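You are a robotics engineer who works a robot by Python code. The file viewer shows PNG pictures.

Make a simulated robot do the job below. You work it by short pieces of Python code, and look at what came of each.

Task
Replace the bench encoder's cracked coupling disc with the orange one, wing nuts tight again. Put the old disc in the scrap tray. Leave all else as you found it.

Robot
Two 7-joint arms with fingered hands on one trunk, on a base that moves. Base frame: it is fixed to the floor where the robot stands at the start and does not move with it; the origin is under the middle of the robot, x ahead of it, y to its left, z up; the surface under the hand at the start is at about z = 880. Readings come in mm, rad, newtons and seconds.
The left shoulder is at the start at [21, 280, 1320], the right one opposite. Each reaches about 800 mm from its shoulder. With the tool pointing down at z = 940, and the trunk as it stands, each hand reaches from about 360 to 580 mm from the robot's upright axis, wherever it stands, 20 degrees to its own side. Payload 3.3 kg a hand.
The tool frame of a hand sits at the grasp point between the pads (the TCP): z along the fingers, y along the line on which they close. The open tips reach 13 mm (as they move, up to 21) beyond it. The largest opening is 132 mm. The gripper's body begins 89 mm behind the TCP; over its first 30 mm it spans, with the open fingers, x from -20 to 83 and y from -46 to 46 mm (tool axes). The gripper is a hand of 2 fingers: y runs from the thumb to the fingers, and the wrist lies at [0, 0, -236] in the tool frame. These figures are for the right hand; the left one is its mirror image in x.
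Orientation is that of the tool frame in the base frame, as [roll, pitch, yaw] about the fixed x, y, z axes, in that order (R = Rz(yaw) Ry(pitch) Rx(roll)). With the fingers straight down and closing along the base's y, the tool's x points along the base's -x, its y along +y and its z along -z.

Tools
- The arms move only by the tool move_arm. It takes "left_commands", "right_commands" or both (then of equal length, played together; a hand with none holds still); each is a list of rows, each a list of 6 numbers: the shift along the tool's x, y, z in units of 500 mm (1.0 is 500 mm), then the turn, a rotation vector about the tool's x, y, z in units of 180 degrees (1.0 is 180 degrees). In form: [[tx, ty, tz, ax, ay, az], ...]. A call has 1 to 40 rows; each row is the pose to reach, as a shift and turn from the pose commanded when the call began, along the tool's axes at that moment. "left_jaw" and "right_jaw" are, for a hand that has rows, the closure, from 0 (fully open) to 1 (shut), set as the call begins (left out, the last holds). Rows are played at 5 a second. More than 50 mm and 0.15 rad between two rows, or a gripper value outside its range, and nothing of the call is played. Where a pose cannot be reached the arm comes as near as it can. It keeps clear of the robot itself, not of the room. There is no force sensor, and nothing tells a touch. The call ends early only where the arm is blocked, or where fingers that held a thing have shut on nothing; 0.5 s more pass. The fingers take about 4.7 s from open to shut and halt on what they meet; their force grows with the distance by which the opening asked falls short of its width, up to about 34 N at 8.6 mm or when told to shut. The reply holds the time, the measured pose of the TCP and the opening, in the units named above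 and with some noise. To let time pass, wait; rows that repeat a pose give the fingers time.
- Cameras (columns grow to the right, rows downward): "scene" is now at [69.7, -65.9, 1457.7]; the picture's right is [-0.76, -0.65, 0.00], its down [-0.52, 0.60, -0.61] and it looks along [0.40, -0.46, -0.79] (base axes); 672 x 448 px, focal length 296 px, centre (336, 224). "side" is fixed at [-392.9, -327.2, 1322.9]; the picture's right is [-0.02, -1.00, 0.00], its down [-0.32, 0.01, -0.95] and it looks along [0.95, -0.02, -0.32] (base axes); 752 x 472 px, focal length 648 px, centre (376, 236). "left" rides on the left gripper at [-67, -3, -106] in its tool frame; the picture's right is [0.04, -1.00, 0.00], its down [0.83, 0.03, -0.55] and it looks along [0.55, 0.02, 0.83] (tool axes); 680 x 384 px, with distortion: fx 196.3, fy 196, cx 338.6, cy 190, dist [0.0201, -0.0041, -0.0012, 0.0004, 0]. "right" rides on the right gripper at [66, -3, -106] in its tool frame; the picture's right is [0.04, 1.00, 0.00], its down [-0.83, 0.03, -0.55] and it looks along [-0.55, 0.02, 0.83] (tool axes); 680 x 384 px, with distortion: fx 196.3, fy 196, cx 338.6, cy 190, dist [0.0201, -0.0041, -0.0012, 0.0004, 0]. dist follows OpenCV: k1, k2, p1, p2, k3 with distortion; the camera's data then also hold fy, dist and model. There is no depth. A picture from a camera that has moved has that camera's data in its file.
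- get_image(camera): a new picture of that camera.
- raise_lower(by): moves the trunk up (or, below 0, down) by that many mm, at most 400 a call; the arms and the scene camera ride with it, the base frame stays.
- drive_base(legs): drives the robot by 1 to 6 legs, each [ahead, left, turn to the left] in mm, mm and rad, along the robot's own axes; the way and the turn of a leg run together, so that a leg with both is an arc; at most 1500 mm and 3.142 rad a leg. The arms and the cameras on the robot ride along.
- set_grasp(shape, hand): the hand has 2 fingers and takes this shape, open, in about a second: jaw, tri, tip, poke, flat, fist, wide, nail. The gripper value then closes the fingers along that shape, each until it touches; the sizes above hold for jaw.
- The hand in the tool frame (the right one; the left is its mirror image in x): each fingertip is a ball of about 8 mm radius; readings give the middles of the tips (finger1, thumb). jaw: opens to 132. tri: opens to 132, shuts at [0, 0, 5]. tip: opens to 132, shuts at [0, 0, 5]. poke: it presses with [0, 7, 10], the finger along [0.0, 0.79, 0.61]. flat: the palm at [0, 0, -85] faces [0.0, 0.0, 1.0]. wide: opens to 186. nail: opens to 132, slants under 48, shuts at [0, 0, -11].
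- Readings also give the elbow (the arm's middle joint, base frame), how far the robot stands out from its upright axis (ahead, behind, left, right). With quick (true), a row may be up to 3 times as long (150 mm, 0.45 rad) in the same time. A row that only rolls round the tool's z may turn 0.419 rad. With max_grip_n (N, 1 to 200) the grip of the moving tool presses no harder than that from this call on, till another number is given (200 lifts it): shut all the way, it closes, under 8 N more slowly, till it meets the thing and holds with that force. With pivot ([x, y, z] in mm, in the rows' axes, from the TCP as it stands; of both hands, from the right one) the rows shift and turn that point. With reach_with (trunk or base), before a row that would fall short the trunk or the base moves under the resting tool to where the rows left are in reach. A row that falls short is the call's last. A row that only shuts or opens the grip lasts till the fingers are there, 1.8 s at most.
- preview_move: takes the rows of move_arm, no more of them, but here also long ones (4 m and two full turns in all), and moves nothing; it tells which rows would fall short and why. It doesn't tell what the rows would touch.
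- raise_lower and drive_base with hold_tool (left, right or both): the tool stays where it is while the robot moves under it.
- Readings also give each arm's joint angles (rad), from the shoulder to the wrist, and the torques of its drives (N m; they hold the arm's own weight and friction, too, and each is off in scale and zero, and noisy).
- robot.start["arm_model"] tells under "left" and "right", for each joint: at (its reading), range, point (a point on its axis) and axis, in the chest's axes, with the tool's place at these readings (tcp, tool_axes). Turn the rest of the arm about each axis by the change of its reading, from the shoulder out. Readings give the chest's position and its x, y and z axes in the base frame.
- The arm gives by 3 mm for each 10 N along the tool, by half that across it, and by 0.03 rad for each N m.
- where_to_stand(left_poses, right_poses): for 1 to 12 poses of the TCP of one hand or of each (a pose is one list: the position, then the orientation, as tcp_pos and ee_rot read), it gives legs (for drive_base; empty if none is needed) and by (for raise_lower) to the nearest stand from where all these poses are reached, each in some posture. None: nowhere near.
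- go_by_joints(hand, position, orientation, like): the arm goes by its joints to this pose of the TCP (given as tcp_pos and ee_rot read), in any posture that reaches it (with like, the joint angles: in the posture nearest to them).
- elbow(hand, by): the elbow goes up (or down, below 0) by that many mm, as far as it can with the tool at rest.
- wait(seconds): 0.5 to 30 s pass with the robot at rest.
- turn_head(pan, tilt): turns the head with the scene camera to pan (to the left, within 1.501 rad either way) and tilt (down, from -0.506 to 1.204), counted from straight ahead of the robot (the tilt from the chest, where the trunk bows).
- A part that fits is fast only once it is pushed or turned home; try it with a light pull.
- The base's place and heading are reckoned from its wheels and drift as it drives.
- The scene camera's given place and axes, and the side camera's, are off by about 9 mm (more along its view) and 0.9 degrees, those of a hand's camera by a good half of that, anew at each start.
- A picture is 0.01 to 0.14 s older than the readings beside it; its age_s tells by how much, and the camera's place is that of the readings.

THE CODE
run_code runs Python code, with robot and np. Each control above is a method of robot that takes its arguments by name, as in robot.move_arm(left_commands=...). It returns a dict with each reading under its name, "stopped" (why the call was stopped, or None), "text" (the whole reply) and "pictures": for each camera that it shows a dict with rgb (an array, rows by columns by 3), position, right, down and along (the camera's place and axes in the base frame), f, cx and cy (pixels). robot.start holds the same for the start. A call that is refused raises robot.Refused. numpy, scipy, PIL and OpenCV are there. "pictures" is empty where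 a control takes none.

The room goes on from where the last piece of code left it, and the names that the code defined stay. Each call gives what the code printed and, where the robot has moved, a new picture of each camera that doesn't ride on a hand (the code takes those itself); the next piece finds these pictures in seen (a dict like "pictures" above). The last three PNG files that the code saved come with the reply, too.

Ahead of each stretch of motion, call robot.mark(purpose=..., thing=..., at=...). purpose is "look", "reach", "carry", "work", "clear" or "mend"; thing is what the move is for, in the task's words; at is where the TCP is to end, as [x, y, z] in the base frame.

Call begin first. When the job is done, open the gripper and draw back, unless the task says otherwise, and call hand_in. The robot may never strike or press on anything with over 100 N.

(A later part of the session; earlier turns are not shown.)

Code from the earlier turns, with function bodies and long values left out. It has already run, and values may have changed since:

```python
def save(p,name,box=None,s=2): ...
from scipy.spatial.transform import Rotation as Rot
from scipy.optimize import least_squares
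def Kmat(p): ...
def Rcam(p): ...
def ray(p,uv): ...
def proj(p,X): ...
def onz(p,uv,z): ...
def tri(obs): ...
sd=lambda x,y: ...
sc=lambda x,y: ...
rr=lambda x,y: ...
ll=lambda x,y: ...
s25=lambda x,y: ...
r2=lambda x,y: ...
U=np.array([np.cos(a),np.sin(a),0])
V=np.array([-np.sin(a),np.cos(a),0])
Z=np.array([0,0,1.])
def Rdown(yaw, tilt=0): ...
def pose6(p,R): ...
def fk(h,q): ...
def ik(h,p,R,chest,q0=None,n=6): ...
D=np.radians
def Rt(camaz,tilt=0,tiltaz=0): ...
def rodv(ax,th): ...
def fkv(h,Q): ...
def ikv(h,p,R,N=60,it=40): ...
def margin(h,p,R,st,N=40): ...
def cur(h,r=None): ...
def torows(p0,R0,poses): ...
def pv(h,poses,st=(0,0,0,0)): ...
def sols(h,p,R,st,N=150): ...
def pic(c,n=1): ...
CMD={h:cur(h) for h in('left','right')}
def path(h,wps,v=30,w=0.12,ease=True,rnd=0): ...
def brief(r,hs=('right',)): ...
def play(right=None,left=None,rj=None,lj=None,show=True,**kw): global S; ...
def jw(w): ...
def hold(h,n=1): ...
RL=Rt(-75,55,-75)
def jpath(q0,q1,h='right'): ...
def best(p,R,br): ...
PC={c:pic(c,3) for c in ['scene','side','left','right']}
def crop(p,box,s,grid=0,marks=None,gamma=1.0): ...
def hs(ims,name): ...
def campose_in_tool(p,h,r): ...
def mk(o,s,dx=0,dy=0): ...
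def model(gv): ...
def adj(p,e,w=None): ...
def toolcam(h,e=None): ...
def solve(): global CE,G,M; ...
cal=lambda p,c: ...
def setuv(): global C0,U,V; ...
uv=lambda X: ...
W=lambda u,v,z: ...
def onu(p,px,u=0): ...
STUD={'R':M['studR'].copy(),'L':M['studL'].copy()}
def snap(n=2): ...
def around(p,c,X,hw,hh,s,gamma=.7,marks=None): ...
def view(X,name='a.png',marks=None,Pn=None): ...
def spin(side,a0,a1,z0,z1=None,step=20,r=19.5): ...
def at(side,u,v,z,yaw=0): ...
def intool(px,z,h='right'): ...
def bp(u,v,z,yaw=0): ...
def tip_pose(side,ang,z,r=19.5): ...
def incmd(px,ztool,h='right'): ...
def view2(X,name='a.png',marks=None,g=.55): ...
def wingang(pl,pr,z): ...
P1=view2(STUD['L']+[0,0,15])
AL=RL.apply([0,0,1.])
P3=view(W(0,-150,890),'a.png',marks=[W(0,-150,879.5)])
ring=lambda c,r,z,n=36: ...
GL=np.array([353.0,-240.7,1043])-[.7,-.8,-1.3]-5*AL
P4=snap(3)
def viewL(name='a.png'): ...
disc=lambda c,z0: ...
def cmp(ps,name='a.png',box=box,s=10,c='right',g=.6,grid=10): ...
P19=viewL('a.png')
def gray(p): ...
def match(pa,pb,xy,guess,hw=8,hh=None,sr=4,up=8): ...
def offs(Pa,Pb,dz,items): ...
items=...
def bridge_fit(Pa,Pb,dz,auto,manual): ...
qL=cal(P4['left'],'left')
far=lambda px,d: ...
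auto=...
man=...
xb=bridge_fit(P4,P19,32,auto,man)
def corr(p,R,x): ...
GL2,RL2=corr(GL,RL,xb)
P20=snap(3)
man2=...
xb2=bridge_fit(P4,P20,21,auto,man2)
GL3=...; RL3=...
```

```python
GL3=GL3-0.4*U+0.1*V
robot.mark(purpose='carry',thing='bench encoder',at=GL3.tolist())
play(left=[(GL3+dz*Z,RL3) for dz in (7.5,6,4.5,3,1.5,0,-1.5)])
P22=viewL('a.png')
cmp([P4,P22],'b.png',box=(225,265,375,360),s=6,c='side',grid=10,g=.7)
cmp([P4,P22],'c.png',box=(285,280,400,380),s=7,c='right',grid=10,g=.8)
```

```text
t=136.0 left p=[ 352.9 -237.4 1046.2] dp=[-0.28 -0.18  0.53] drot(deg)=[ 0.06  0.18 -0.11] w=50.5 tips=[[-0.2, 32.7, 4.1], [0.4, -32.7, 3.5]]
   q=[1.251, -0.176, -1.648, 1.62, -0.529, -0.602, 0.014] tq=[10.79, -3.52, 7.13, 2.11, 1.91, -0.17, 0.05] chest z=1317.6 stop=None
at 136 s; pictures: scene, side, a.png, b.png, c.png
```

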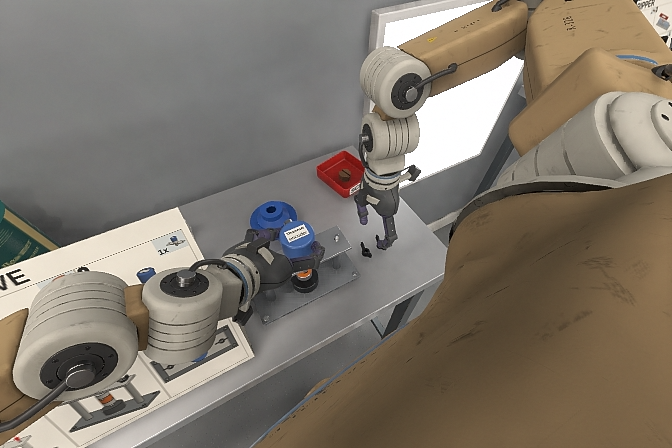

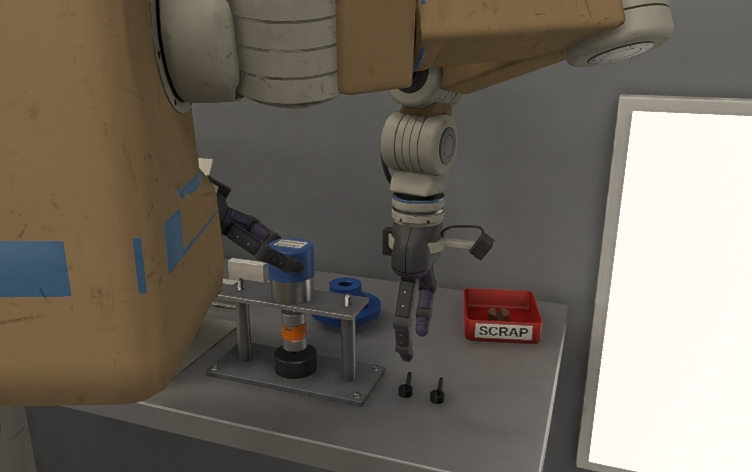

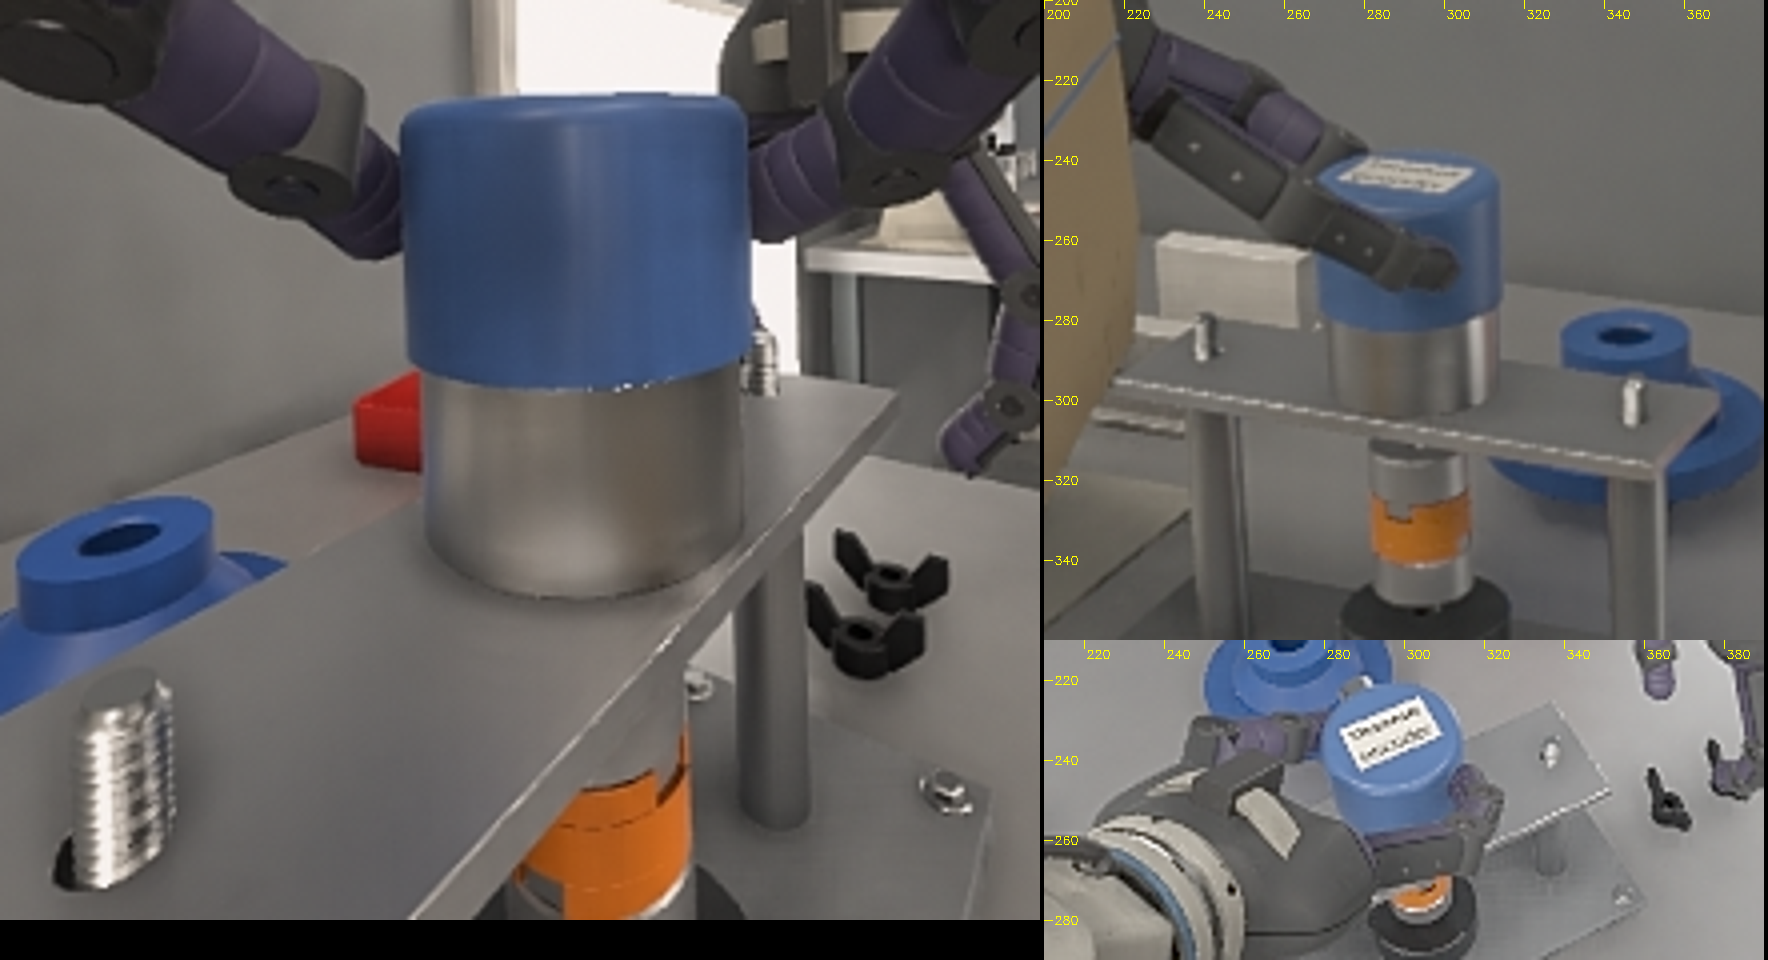

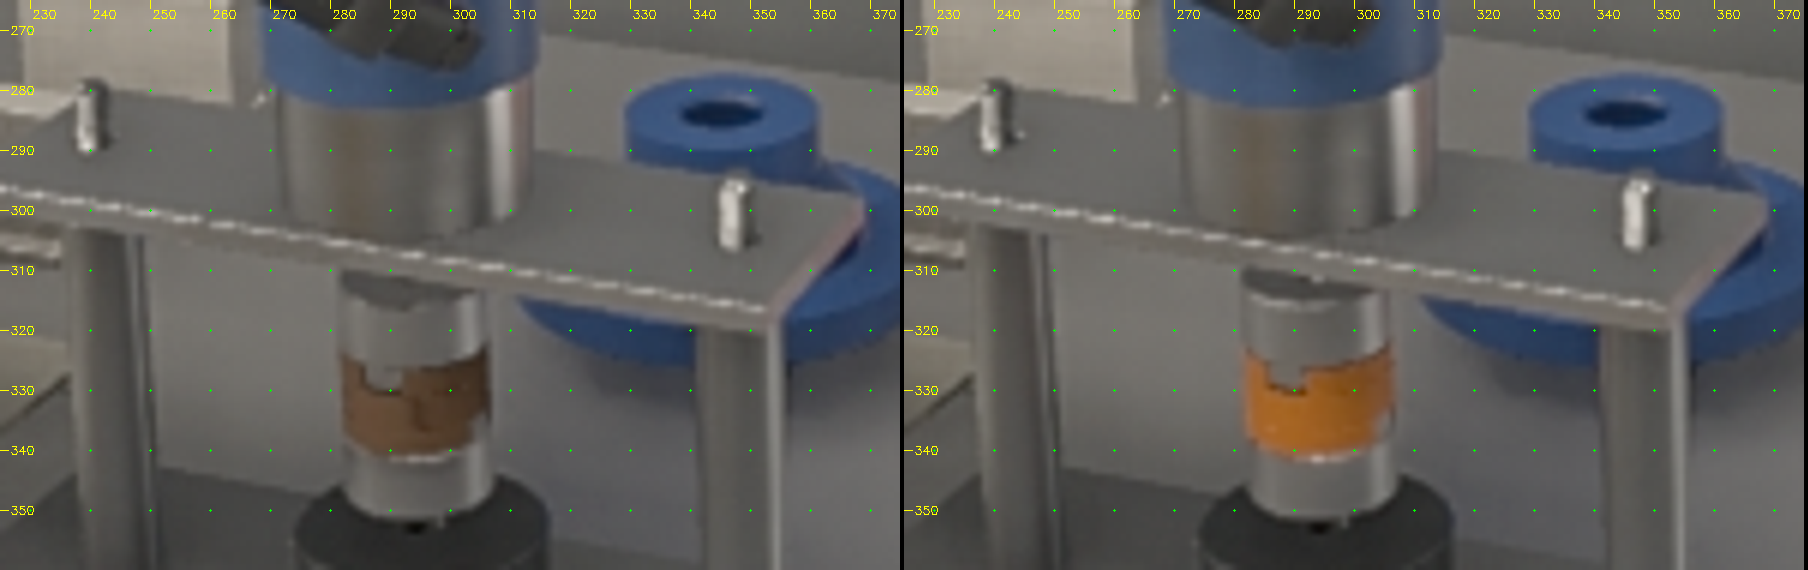

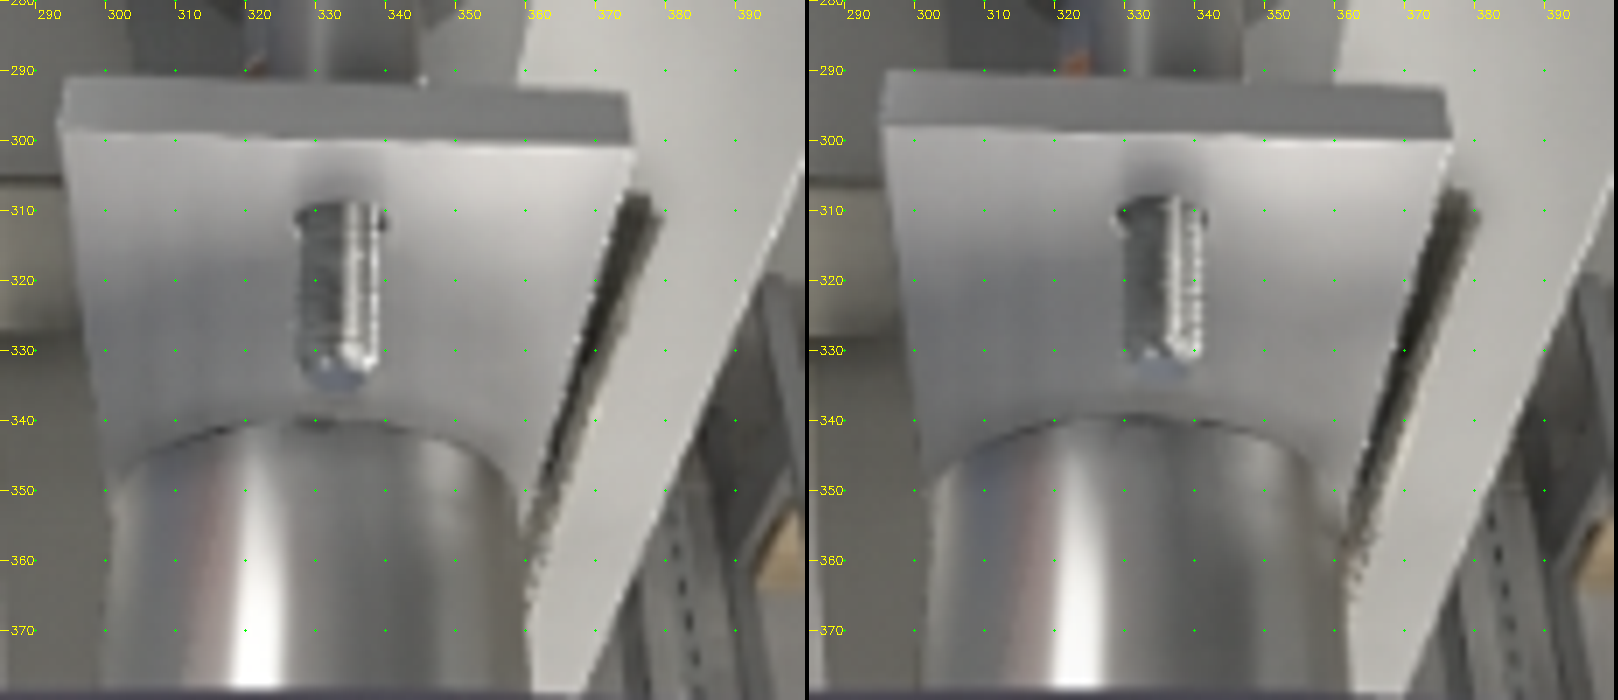

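```python
LW=W(-55,190,1120)
robot.mark(purpose='clear',thing='bench encoder',at=LW.tolist())
g=GL3-2*Z
play(left=[(g,RL3)]*5,lj=jw(76))
P23=viewL('b.png')
robot.mark(purpose='reach',thing='left wing nut',at=bp(0,-150,899.4)[0].tolist())
play(left=path('left',[(g-65*AL,RL),(W(-60,120,1105),RL),(LW,RL)],v=22,rnd=.8),right=path('right',[bp(0,-149.5,925),bp(0,-149.5,899.7)],v=11,rnd=1))
P24=snap(3); cmp([P3,P24],box=(290,150,390,215),s=9)
```

```text
t=137.9 left p=[ 352.6 -236.1 1044.9] dp=[-0.58  1.12 -0.27] drot(deg)=[ 0.08  0.11 -0.01] w=76.5 tips=[[-0.1, 45.7, 5.3], [-0.4, -47.4, 5.2]]
   q=[1.25, -0.176, -1.649, 1.618, -0.525, -0.6, 0.01] tq=[10.44, -3.57, 6.05, 1.7, 1.27, -0.1, 0.08] chest z=1317.6 stop=None
t=141.1 right p=[ 301.2 -381.3  898.2] dp=[-0.14 -0.41 -1.  ] drot(deg)=[ 0.13  0.17 -0.15] w=49.5 tips=[[0.5, 32.8, 5.3], [-0.2, -32.9, 5.0]]
   q=[1.6, 1.155, -2.196, 2.164, -1.047, -0.314, -0.29] tq=[7.61, -0.52, 4.31, 0.62, 0.08, -0.05, -0.07] chest z=1319.4 stop=None
t=141.1 left p=[ 369.   -43.  1120.5] dp=[ 0.2  -0.01  0.5 ] drot(deg)=[ 0.03  0.1  -0.01] w=76.6 tips=[[-0.1, 45.7, 5.3], [-0.4, -47.4, 5.2]]
   q=[1.403, 0.499, -1.454, 2.278, -0.756, -0.436, 0.199] tq=[10.32, -0.74, 5.41, 0.1, 1.35, -0.25, 0.02] chest z=1319.4 stop=None
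at 141 s; pictures: scene, side, b.png, a.png
```

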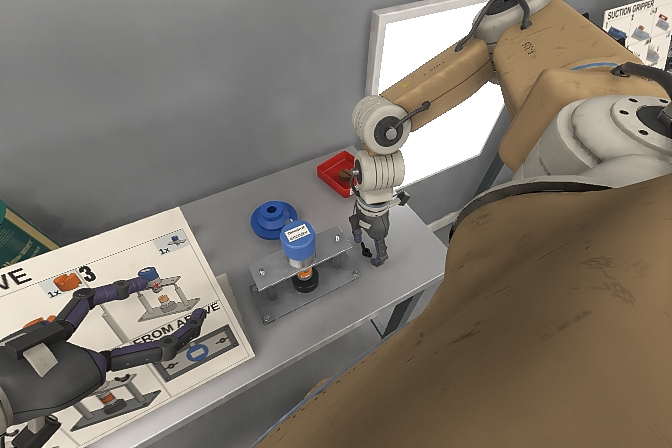

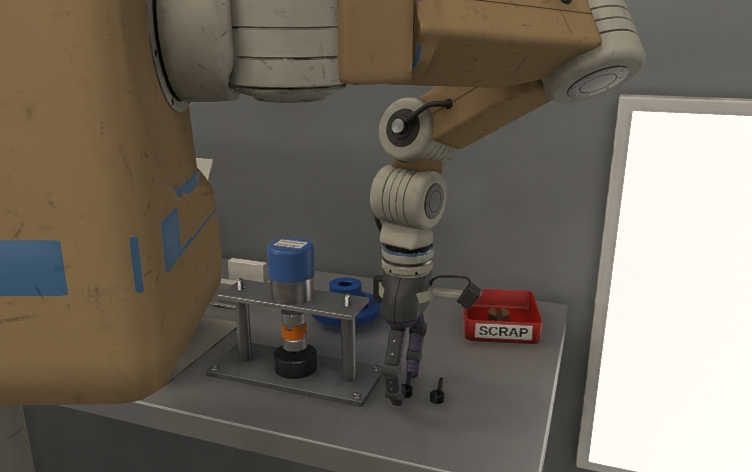

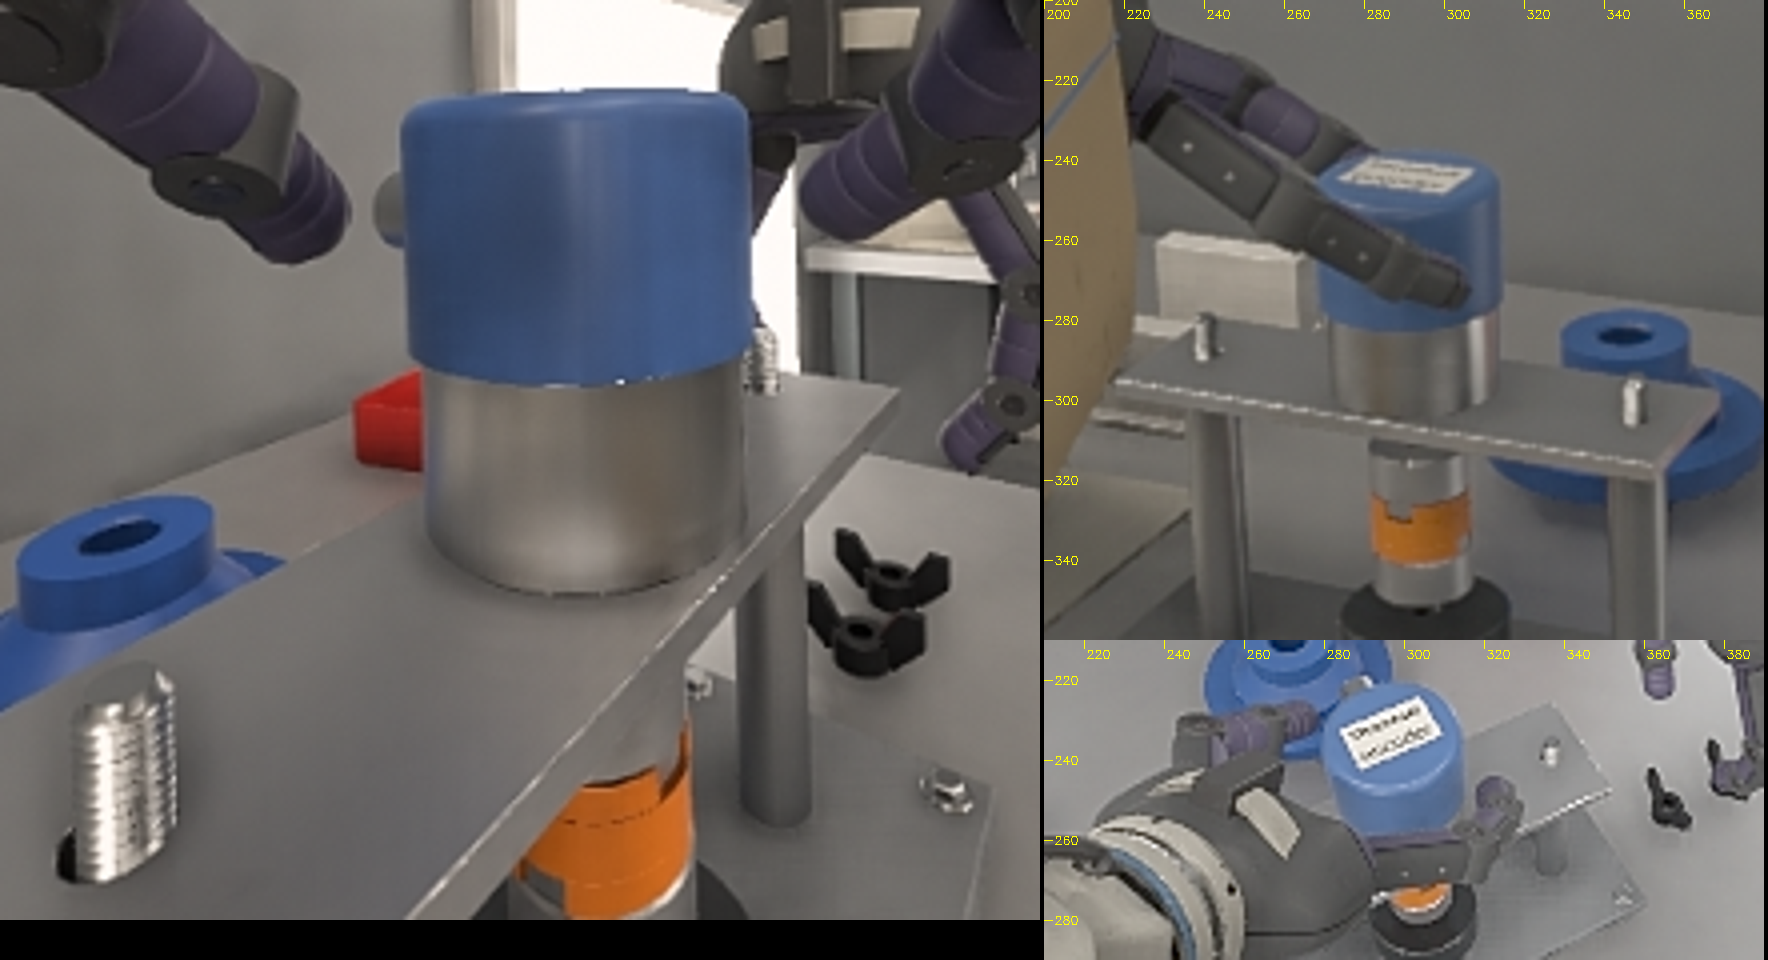

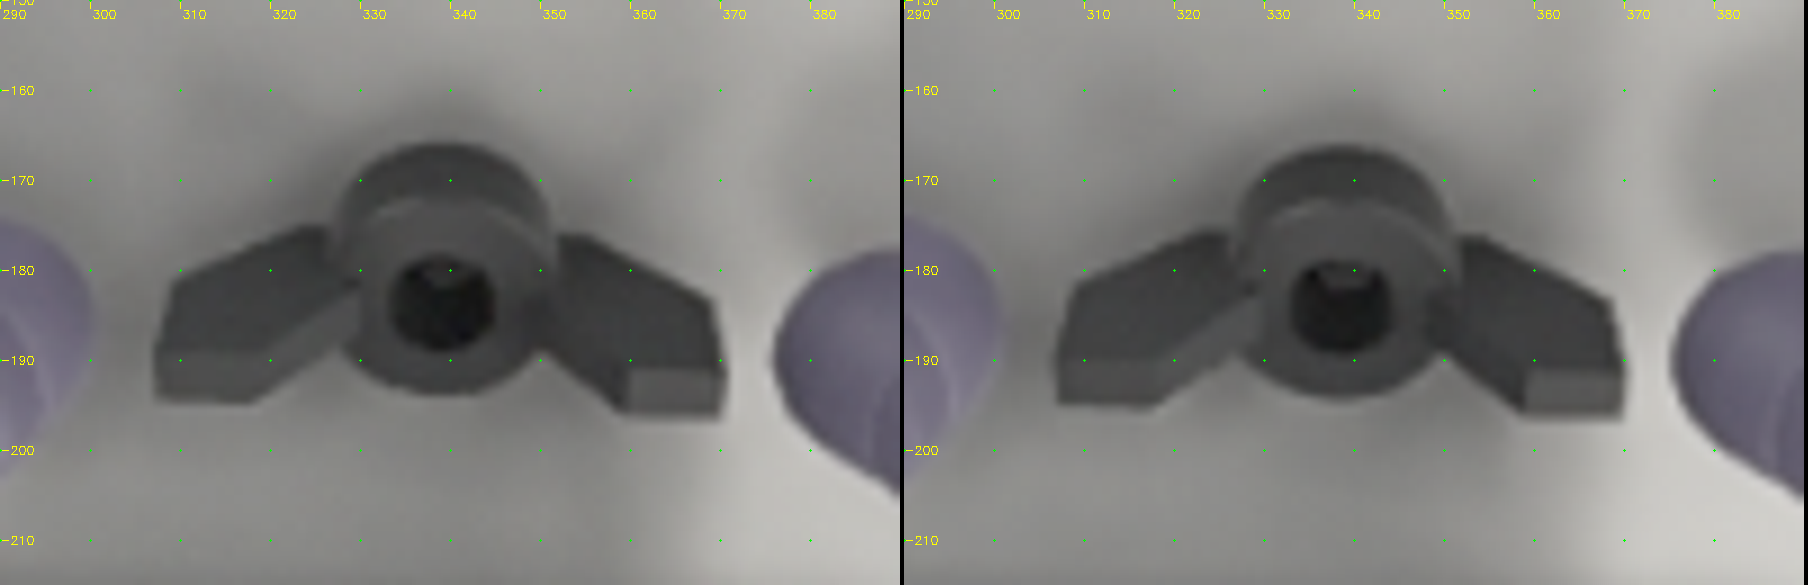

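```python
robot.mark(purpose='reach',thing='left wing nut',at=bp(0,-149.2,899.7)[0].tolist())
play(right=[bp(0,-149.1,899.7,.7)]*5,rj=jw(35),max_grip_n=6)
P25=snap(3); cmp([P1,P25],box=(290,150,390,215),s=9)
print(robot.preview_move(right_commands=torows(*CMD['right'],[bp(0,-150,1030),bp(0,-70,1098),at('L',0,0,1098),at('L',0,0,1015),at('L',14,19,1010),at('L',50,10,1010)]))['text'])
```

```text
t=142.5 right p=[ 301.4 -382.   899.5] dp=[-0.08 -1.48  0.3 ] drot(deg)=[-0.17  0.03  0.13] w=36.7 tips=[[0.2, 26.4, 5.3], [-0.1, -26.6, 4.8]]
   q=[1.602, 1.154, -2.196, 2.168, -1.051, -0.321, -0.297] tq=[7.53, -0.3, 4.01, 0.99, 0.05, -0.08, -0.02] chest z=1319.4 stop=None
every row is in reach
right fingertips at the last pose, as now bent (base frame): [[406.0, -168.0, 1004.0], [455.0, -187.0, 1004.0]]
at 142 s; pictures: scene, side, a.png
```

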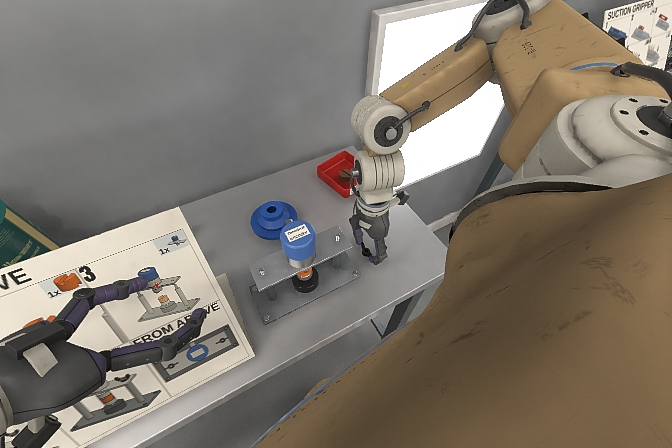

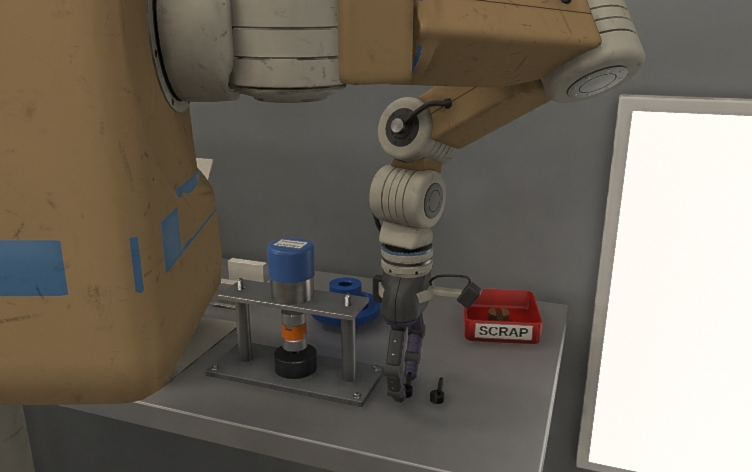

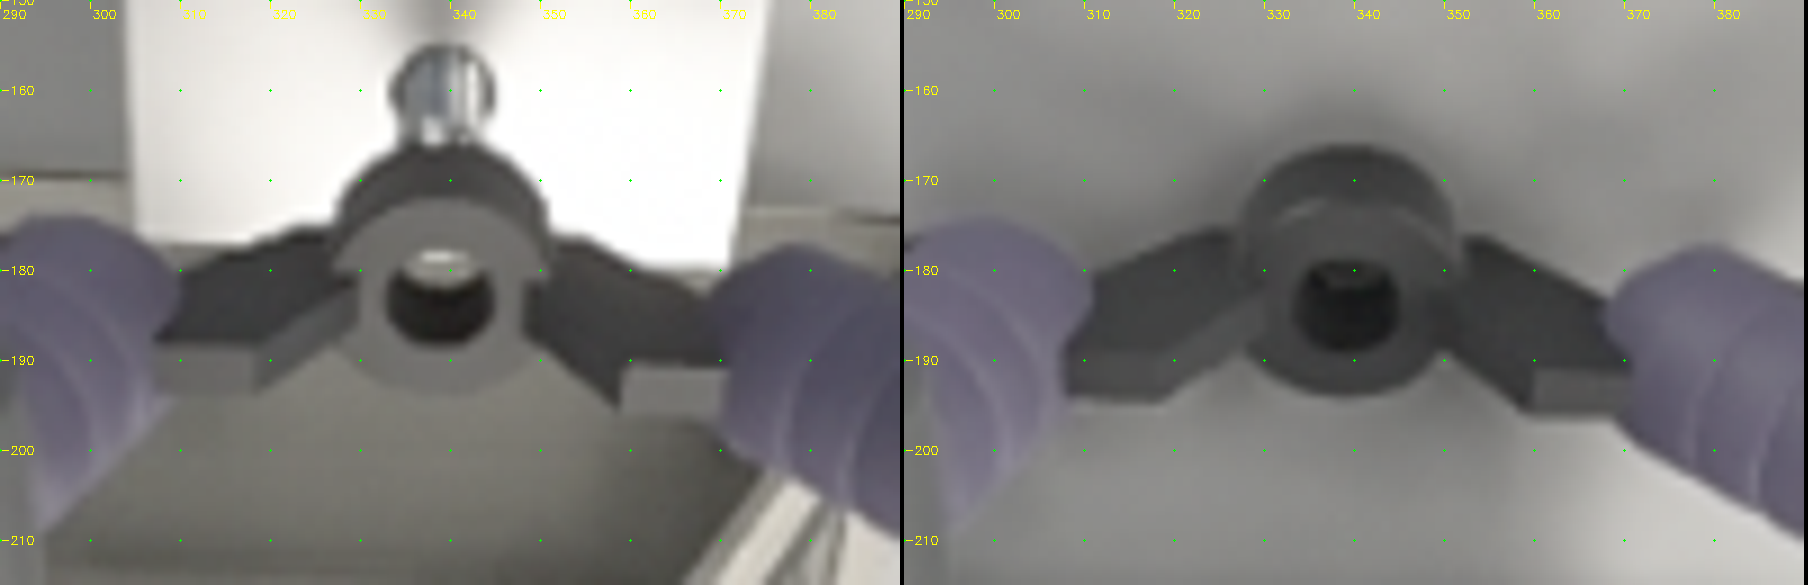

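```python
robot.mark(purpose='carry',thing='left wing nut',at=at('L',0,-.3,1015,.3)[0].tolist())
play(right=[bp(0,-149.1,903,.7)]+path('right',[bp(0,-150,1030),bp(0,-70,1098),at('L',0,0,1098),at('L',0,-.3,1042,.3)],v=28,rnd=.8)+[at('L',0,-.3,1036,.3)])
P26=snap(3); cmp([P1,P26],box=(290,135,390,205),s=9); cmp([P1,P26],'b.png',box=(215,245,265,300),s=14,c='side')
hs([around(P26['left'],'left',STUD['L']+[0,0,10],40,35,10,gamma=.6)[::-1,::-1]],'c.png')
```

```text
t=146.6 right p=[ 378.2 -169.7 1035.6] dp=[-2.18  0.04  0.1 ] drot(deg)=[-0.04  0.05 -0.11] w=36.4 tips=[[0.2, 26.4, 5.3], [-0.1, -26.6, 4.8]]
   q=[1.979, 0.365, -2.005, 2.094, -1.141, 0.185, 0.471] tq=[11.29, -0.16, 4.88, -1.28, 0.08, -0.13, -0.01] chest z=1319.9 stop=None
at 147 s; pictures: scene, side, a.png, b.png, c.png
```

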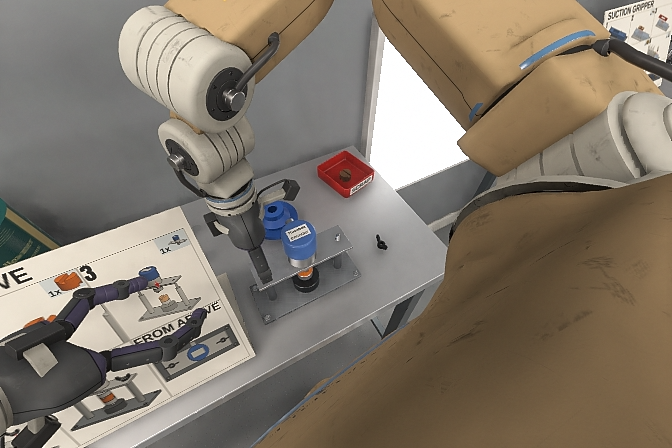

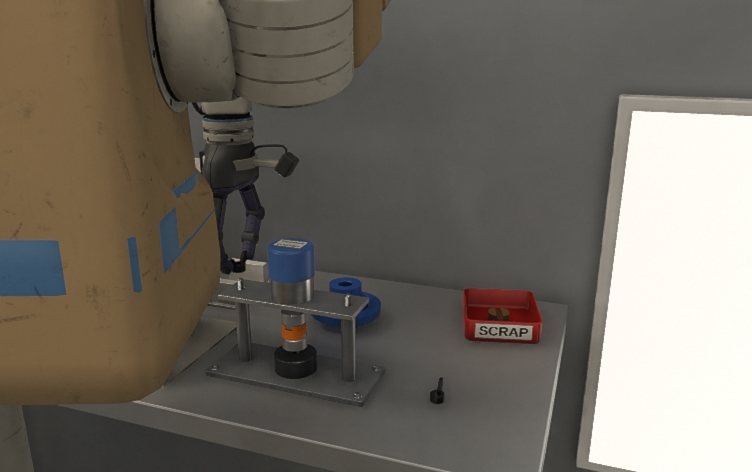

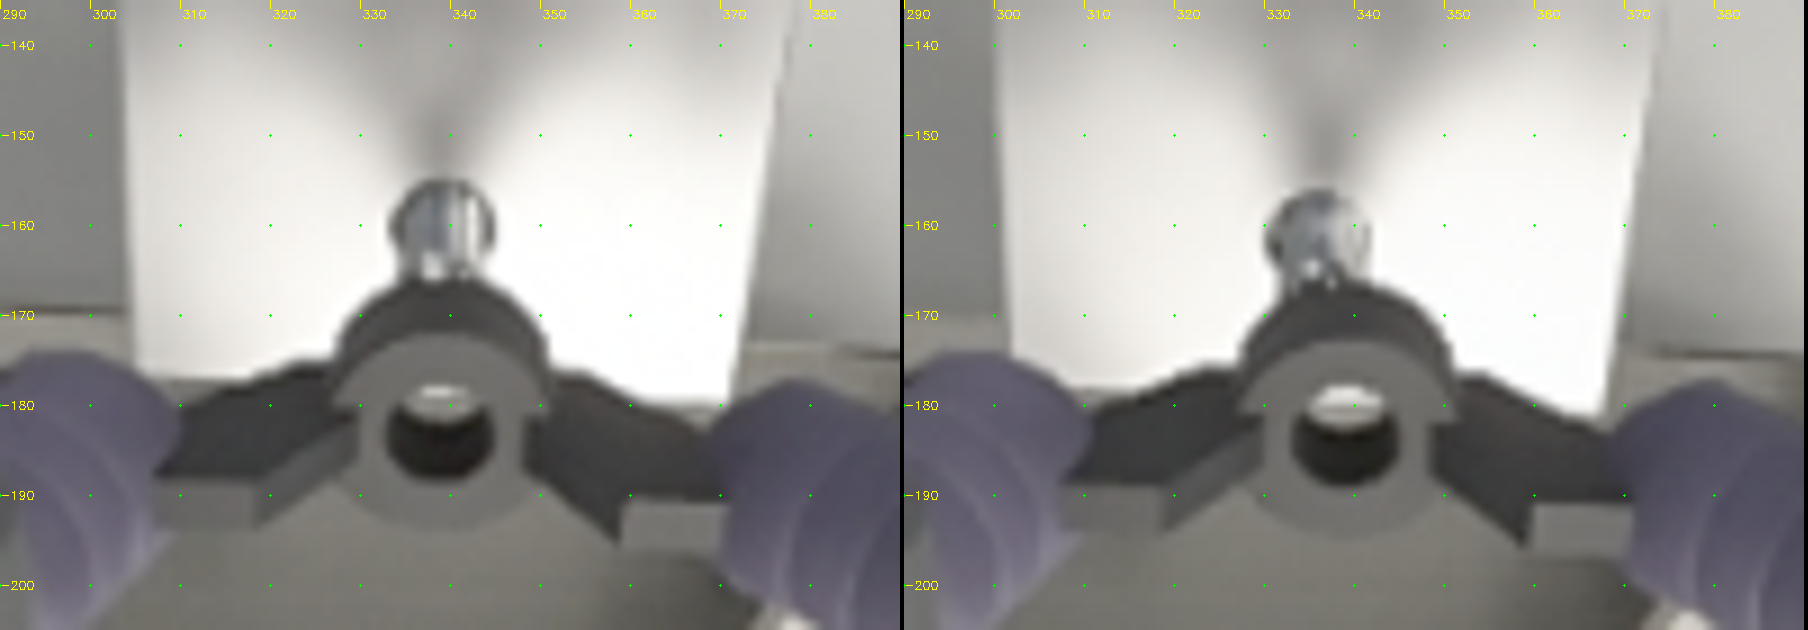

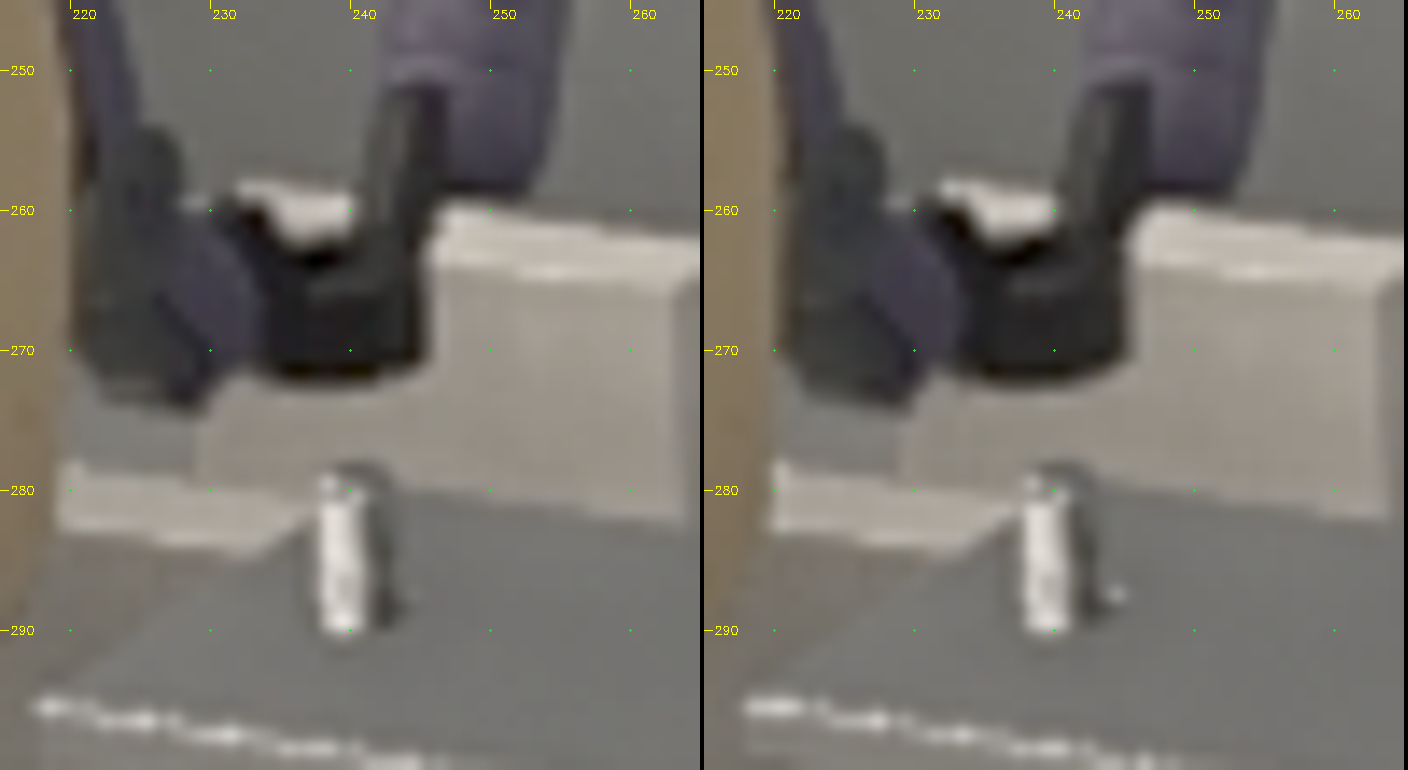

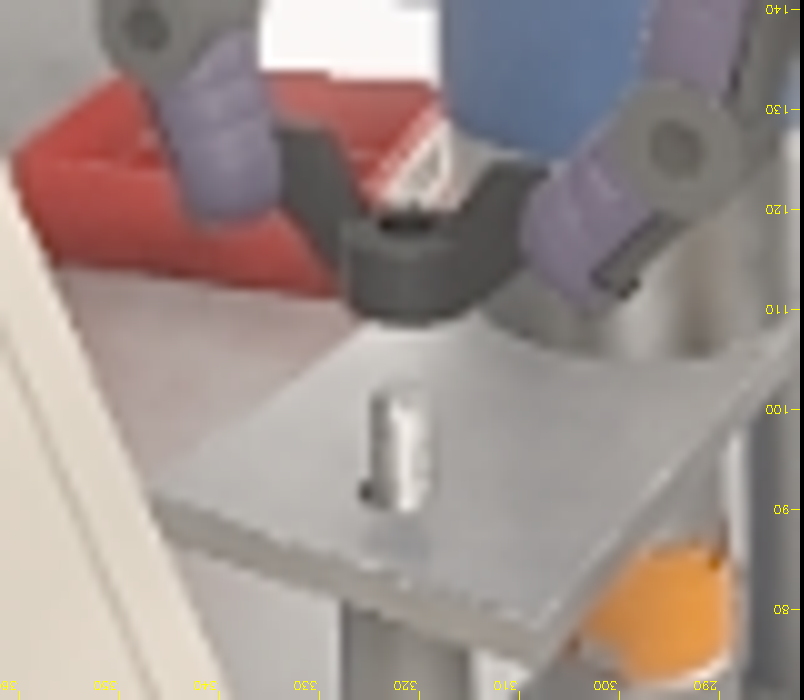

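```python
robot.mark(purpose='carry',thing='left wing nut',at=at('L',2,0,1015,.3)[0].tolist())
play(right=[at('L',2,-.1,z,.3) for z in (1032,1027,1024.5)])
P27=snap(3)
def tri3(Pn,side,name='a.png'):
    X=STUD[side]; ax=[X+dz*Z for dz in(-20,-16,18,22,26)]
    hs([crop(Pn['right'],(300,140,380,210),10,10,gamma=.6),np.vstack([around(Pn['side'],'side',X+3*Z,25,18,12,gamma=.55),around(Pn['left'],'left',X+3*Z,25,18,12,gamma=.6)[::-1,::-1]]),around(Pn['scene'],'scene',X+3*Z,15,18,12,gamma=.6)],name)
tri3(P27,'L')
```

```text
t=147.7 right p=[ 382.5 -169.7 1024. ] dp=[0.18 0.55 0.  ] drot(deg)=[ 0.07  0.01 -0.11] w=36.4 tips=[[0.2, 26.4, 5.3], [-0.1, -26.6, 4.8]]
   q=[1.948, 0.36, -2.021, 2.07, -1.133, 0.157, 0.452] tq=[11.12, 0.02, 4.83, -1.43, 0.13, -0.14, -0.03] chest z=1319.9 stop=None
at 148 s; pictures: scene, side, a.png
```

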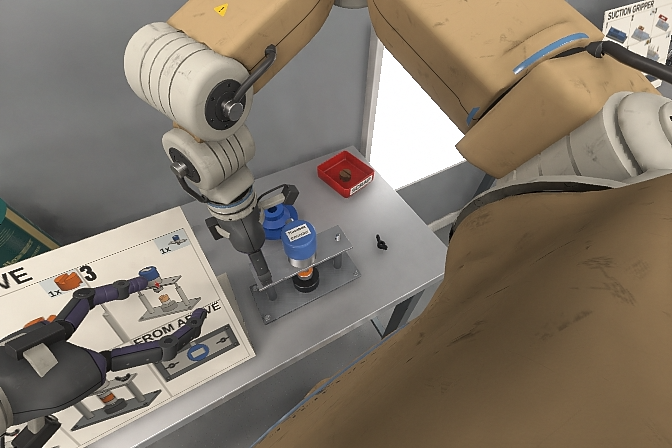

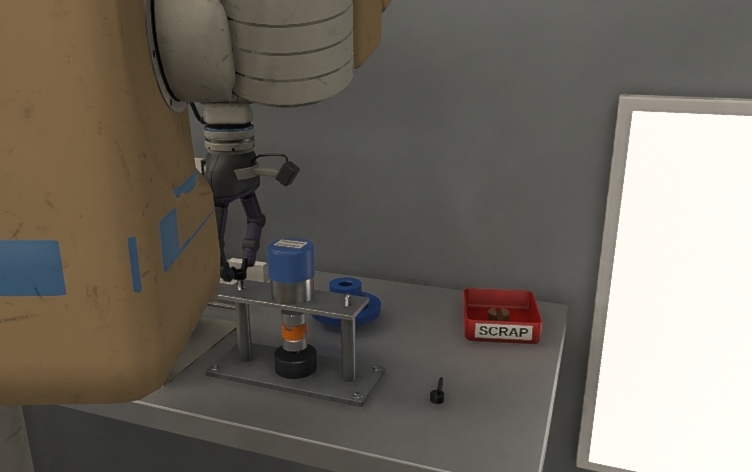

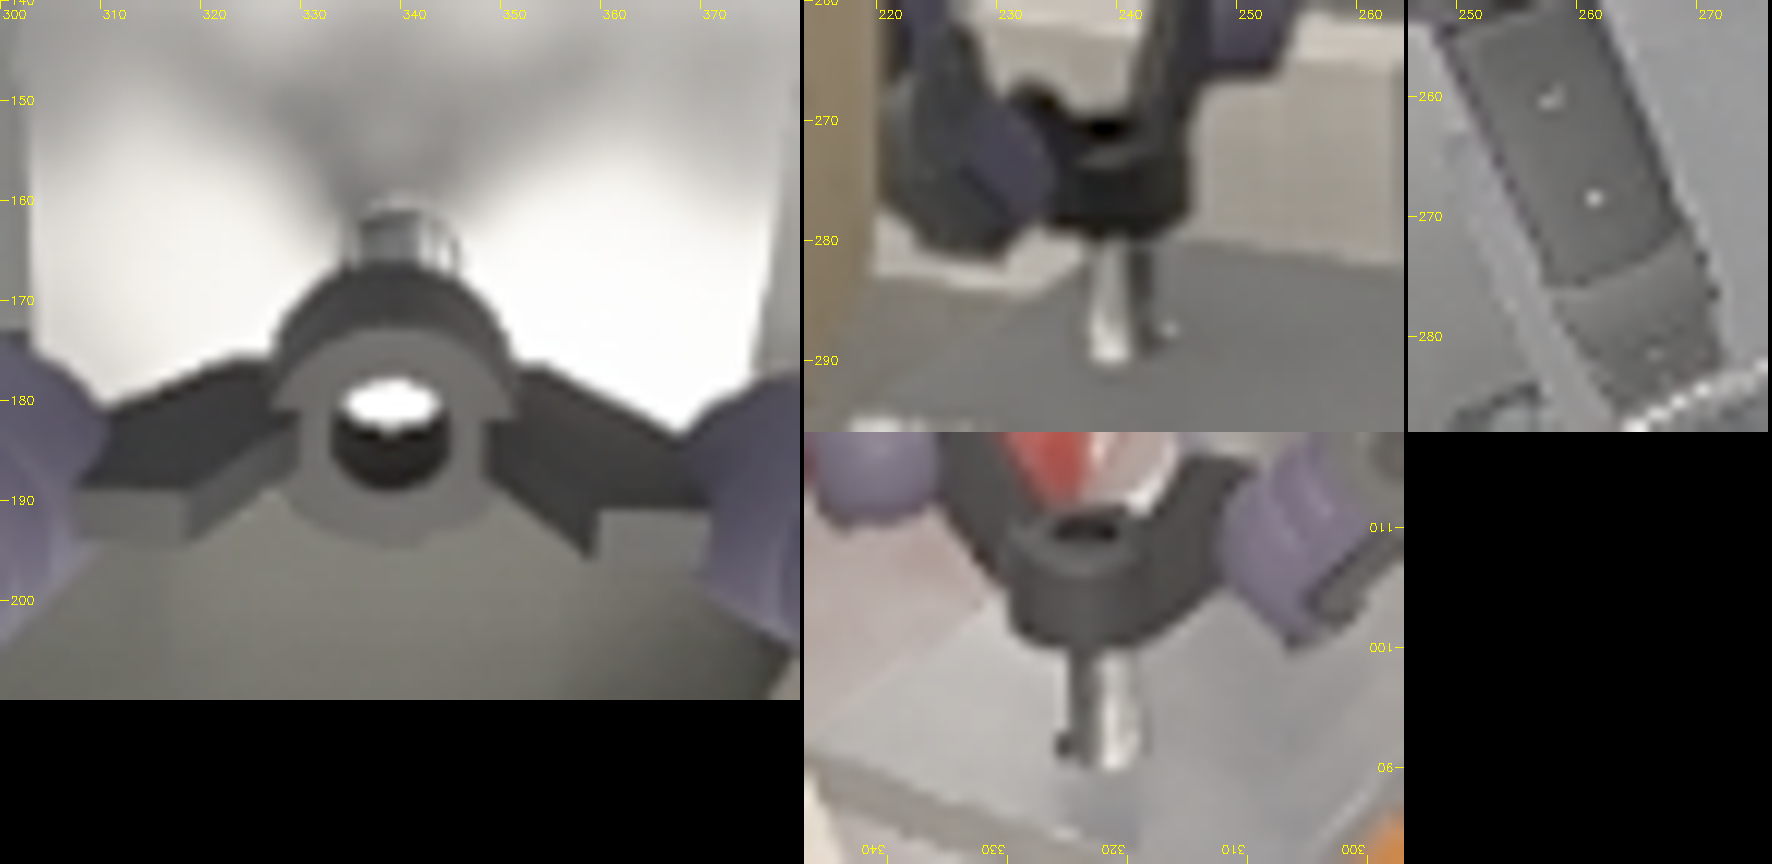

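```python
STUD['L']=STUD['L']+1.7*U-0.7*V
robot.mark(purpose='carry',thing='left wing nut',at=at('L',0,0,1013.5,.3)[0].tolist())
play(right=[at('L',0,0,z,.3) for z in (1023,1021.5,1020,1018,1016,1014.5,1013.5)])
P28=snap(3); tri3(P28,'L')
```

```text
t=149.5 right p=[ 381.8 -170.5 1012.9] dp=[-0.03  0.21 -0.1 ] drot(deg)=[ 0.07  0.01 -0.11] w=36.4 tips=[[0.2, 26.4, 5.3], [0.0, -26.4, 3.9]]
   q=[1.922, 0.358, -2.033, 2.066, -1.124, 0.127, 0.447] tq=[11.05, 0.39, 4.14, -2.03, 0.02, -0.43, -0.09] chest z=1319.9 stop=None
at 149 s; pictures: scene, side, a.png
```

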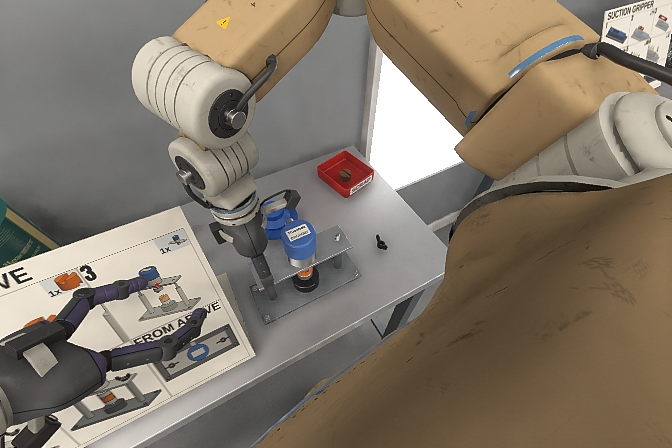

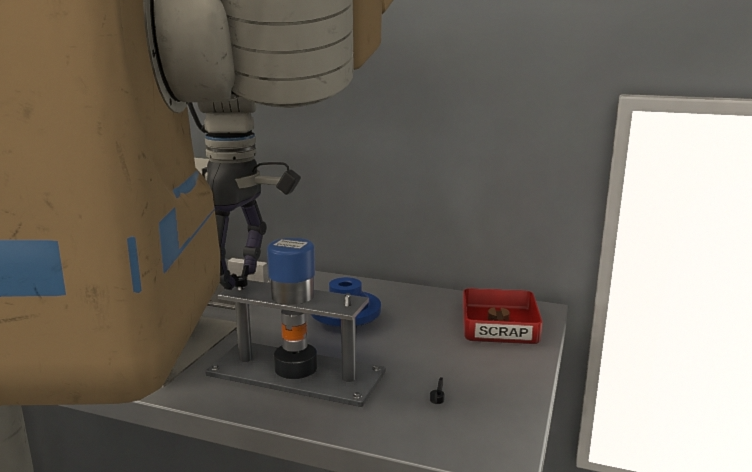

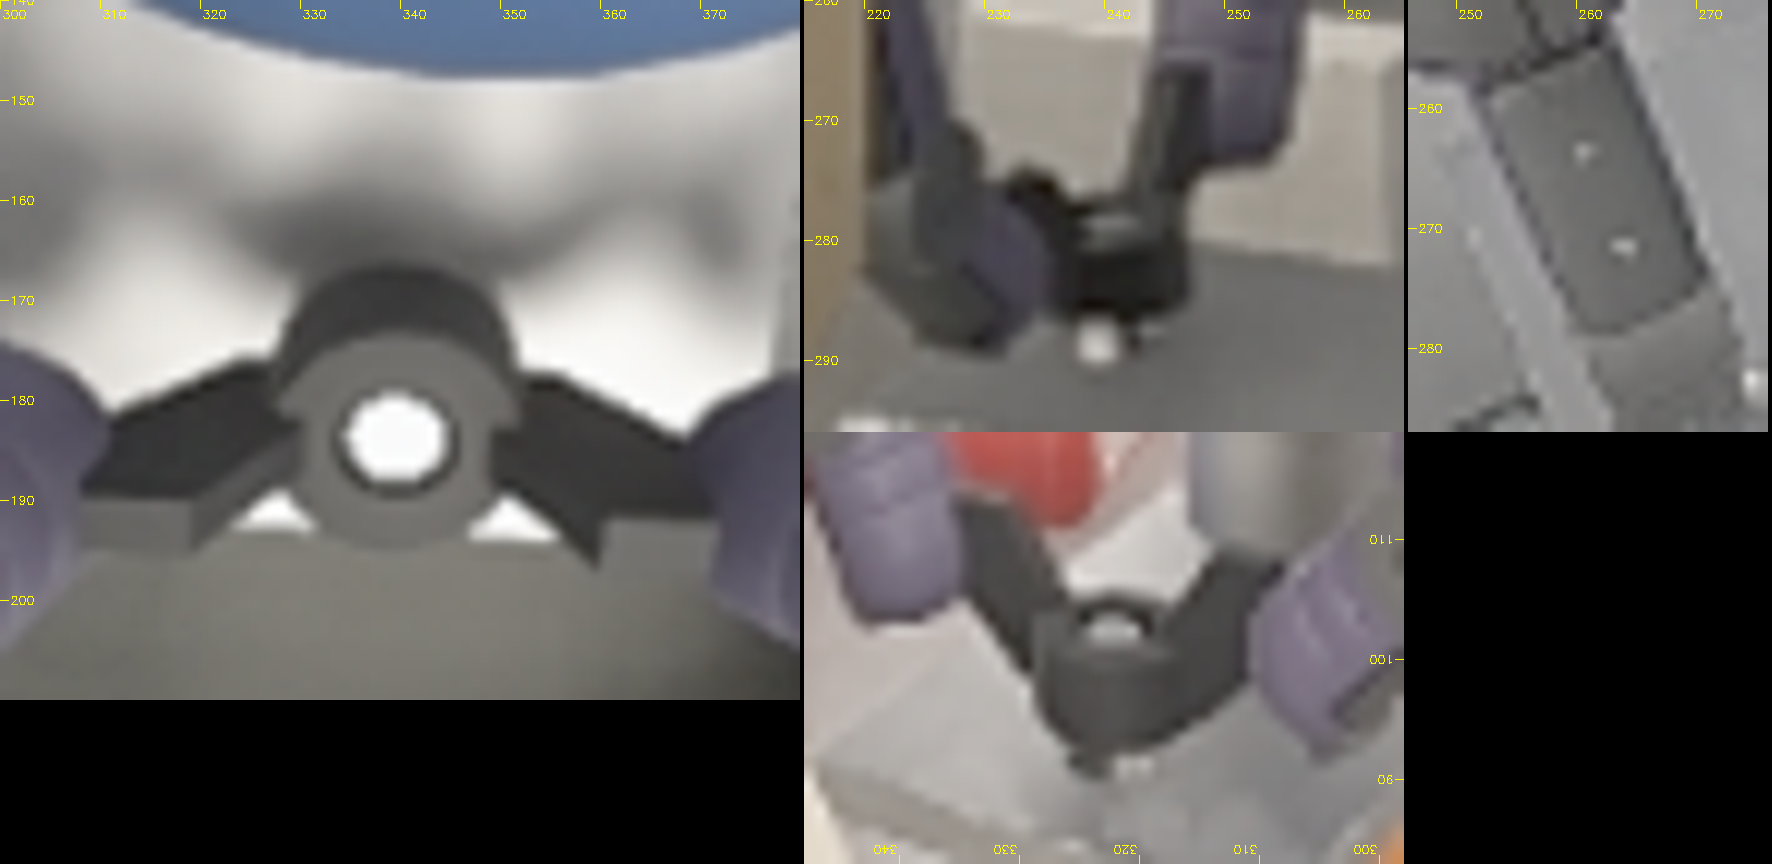

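```python
robot.mark(purpose='work',thing='left wing nut',at=tip_pose('L',-510,1007.5,18.3)[0].tolist())
rows=[at('L',0,0,1013.5,0)]*3+[at('L',1,-7,1014.5),at('L',6,-14,1015),tip_pose('L',222,1009.5,19.5),tip_pose('L',208,1009.3,18.5),tip_pose('L',190,1009,18.3)]+spin('L',190,-510,1009,1007.3,26,18.3)
play(right=rows,rj=jw(48),max_grip_n=200)
P29=view2(STUD['L'])
cmp([PC,P28,P29],'b.png',box=(218,260,262,300),s=13,c='side')
```

```text
t=156.9 right p=[ 393.2 -183.7 1011.6] dp=[-0.36  1.18 -0.5 ] drot(deg)=[-0.04  0.05  0.25] w=50.8 tips=[[0.2, 35.9, 5.3], [0.1, -32.0, 5.0]]
   q=[1.929, 0.393, -2.063, 2.033, -1.115, 0.136, 0.375] tq=[11.42, -0.31, 5.39, -1.68, 0.67, -0.04, -0.02] chest z=1318.5 stop=None
at 157 s; pictures: scene, side, a.png, b.png
```

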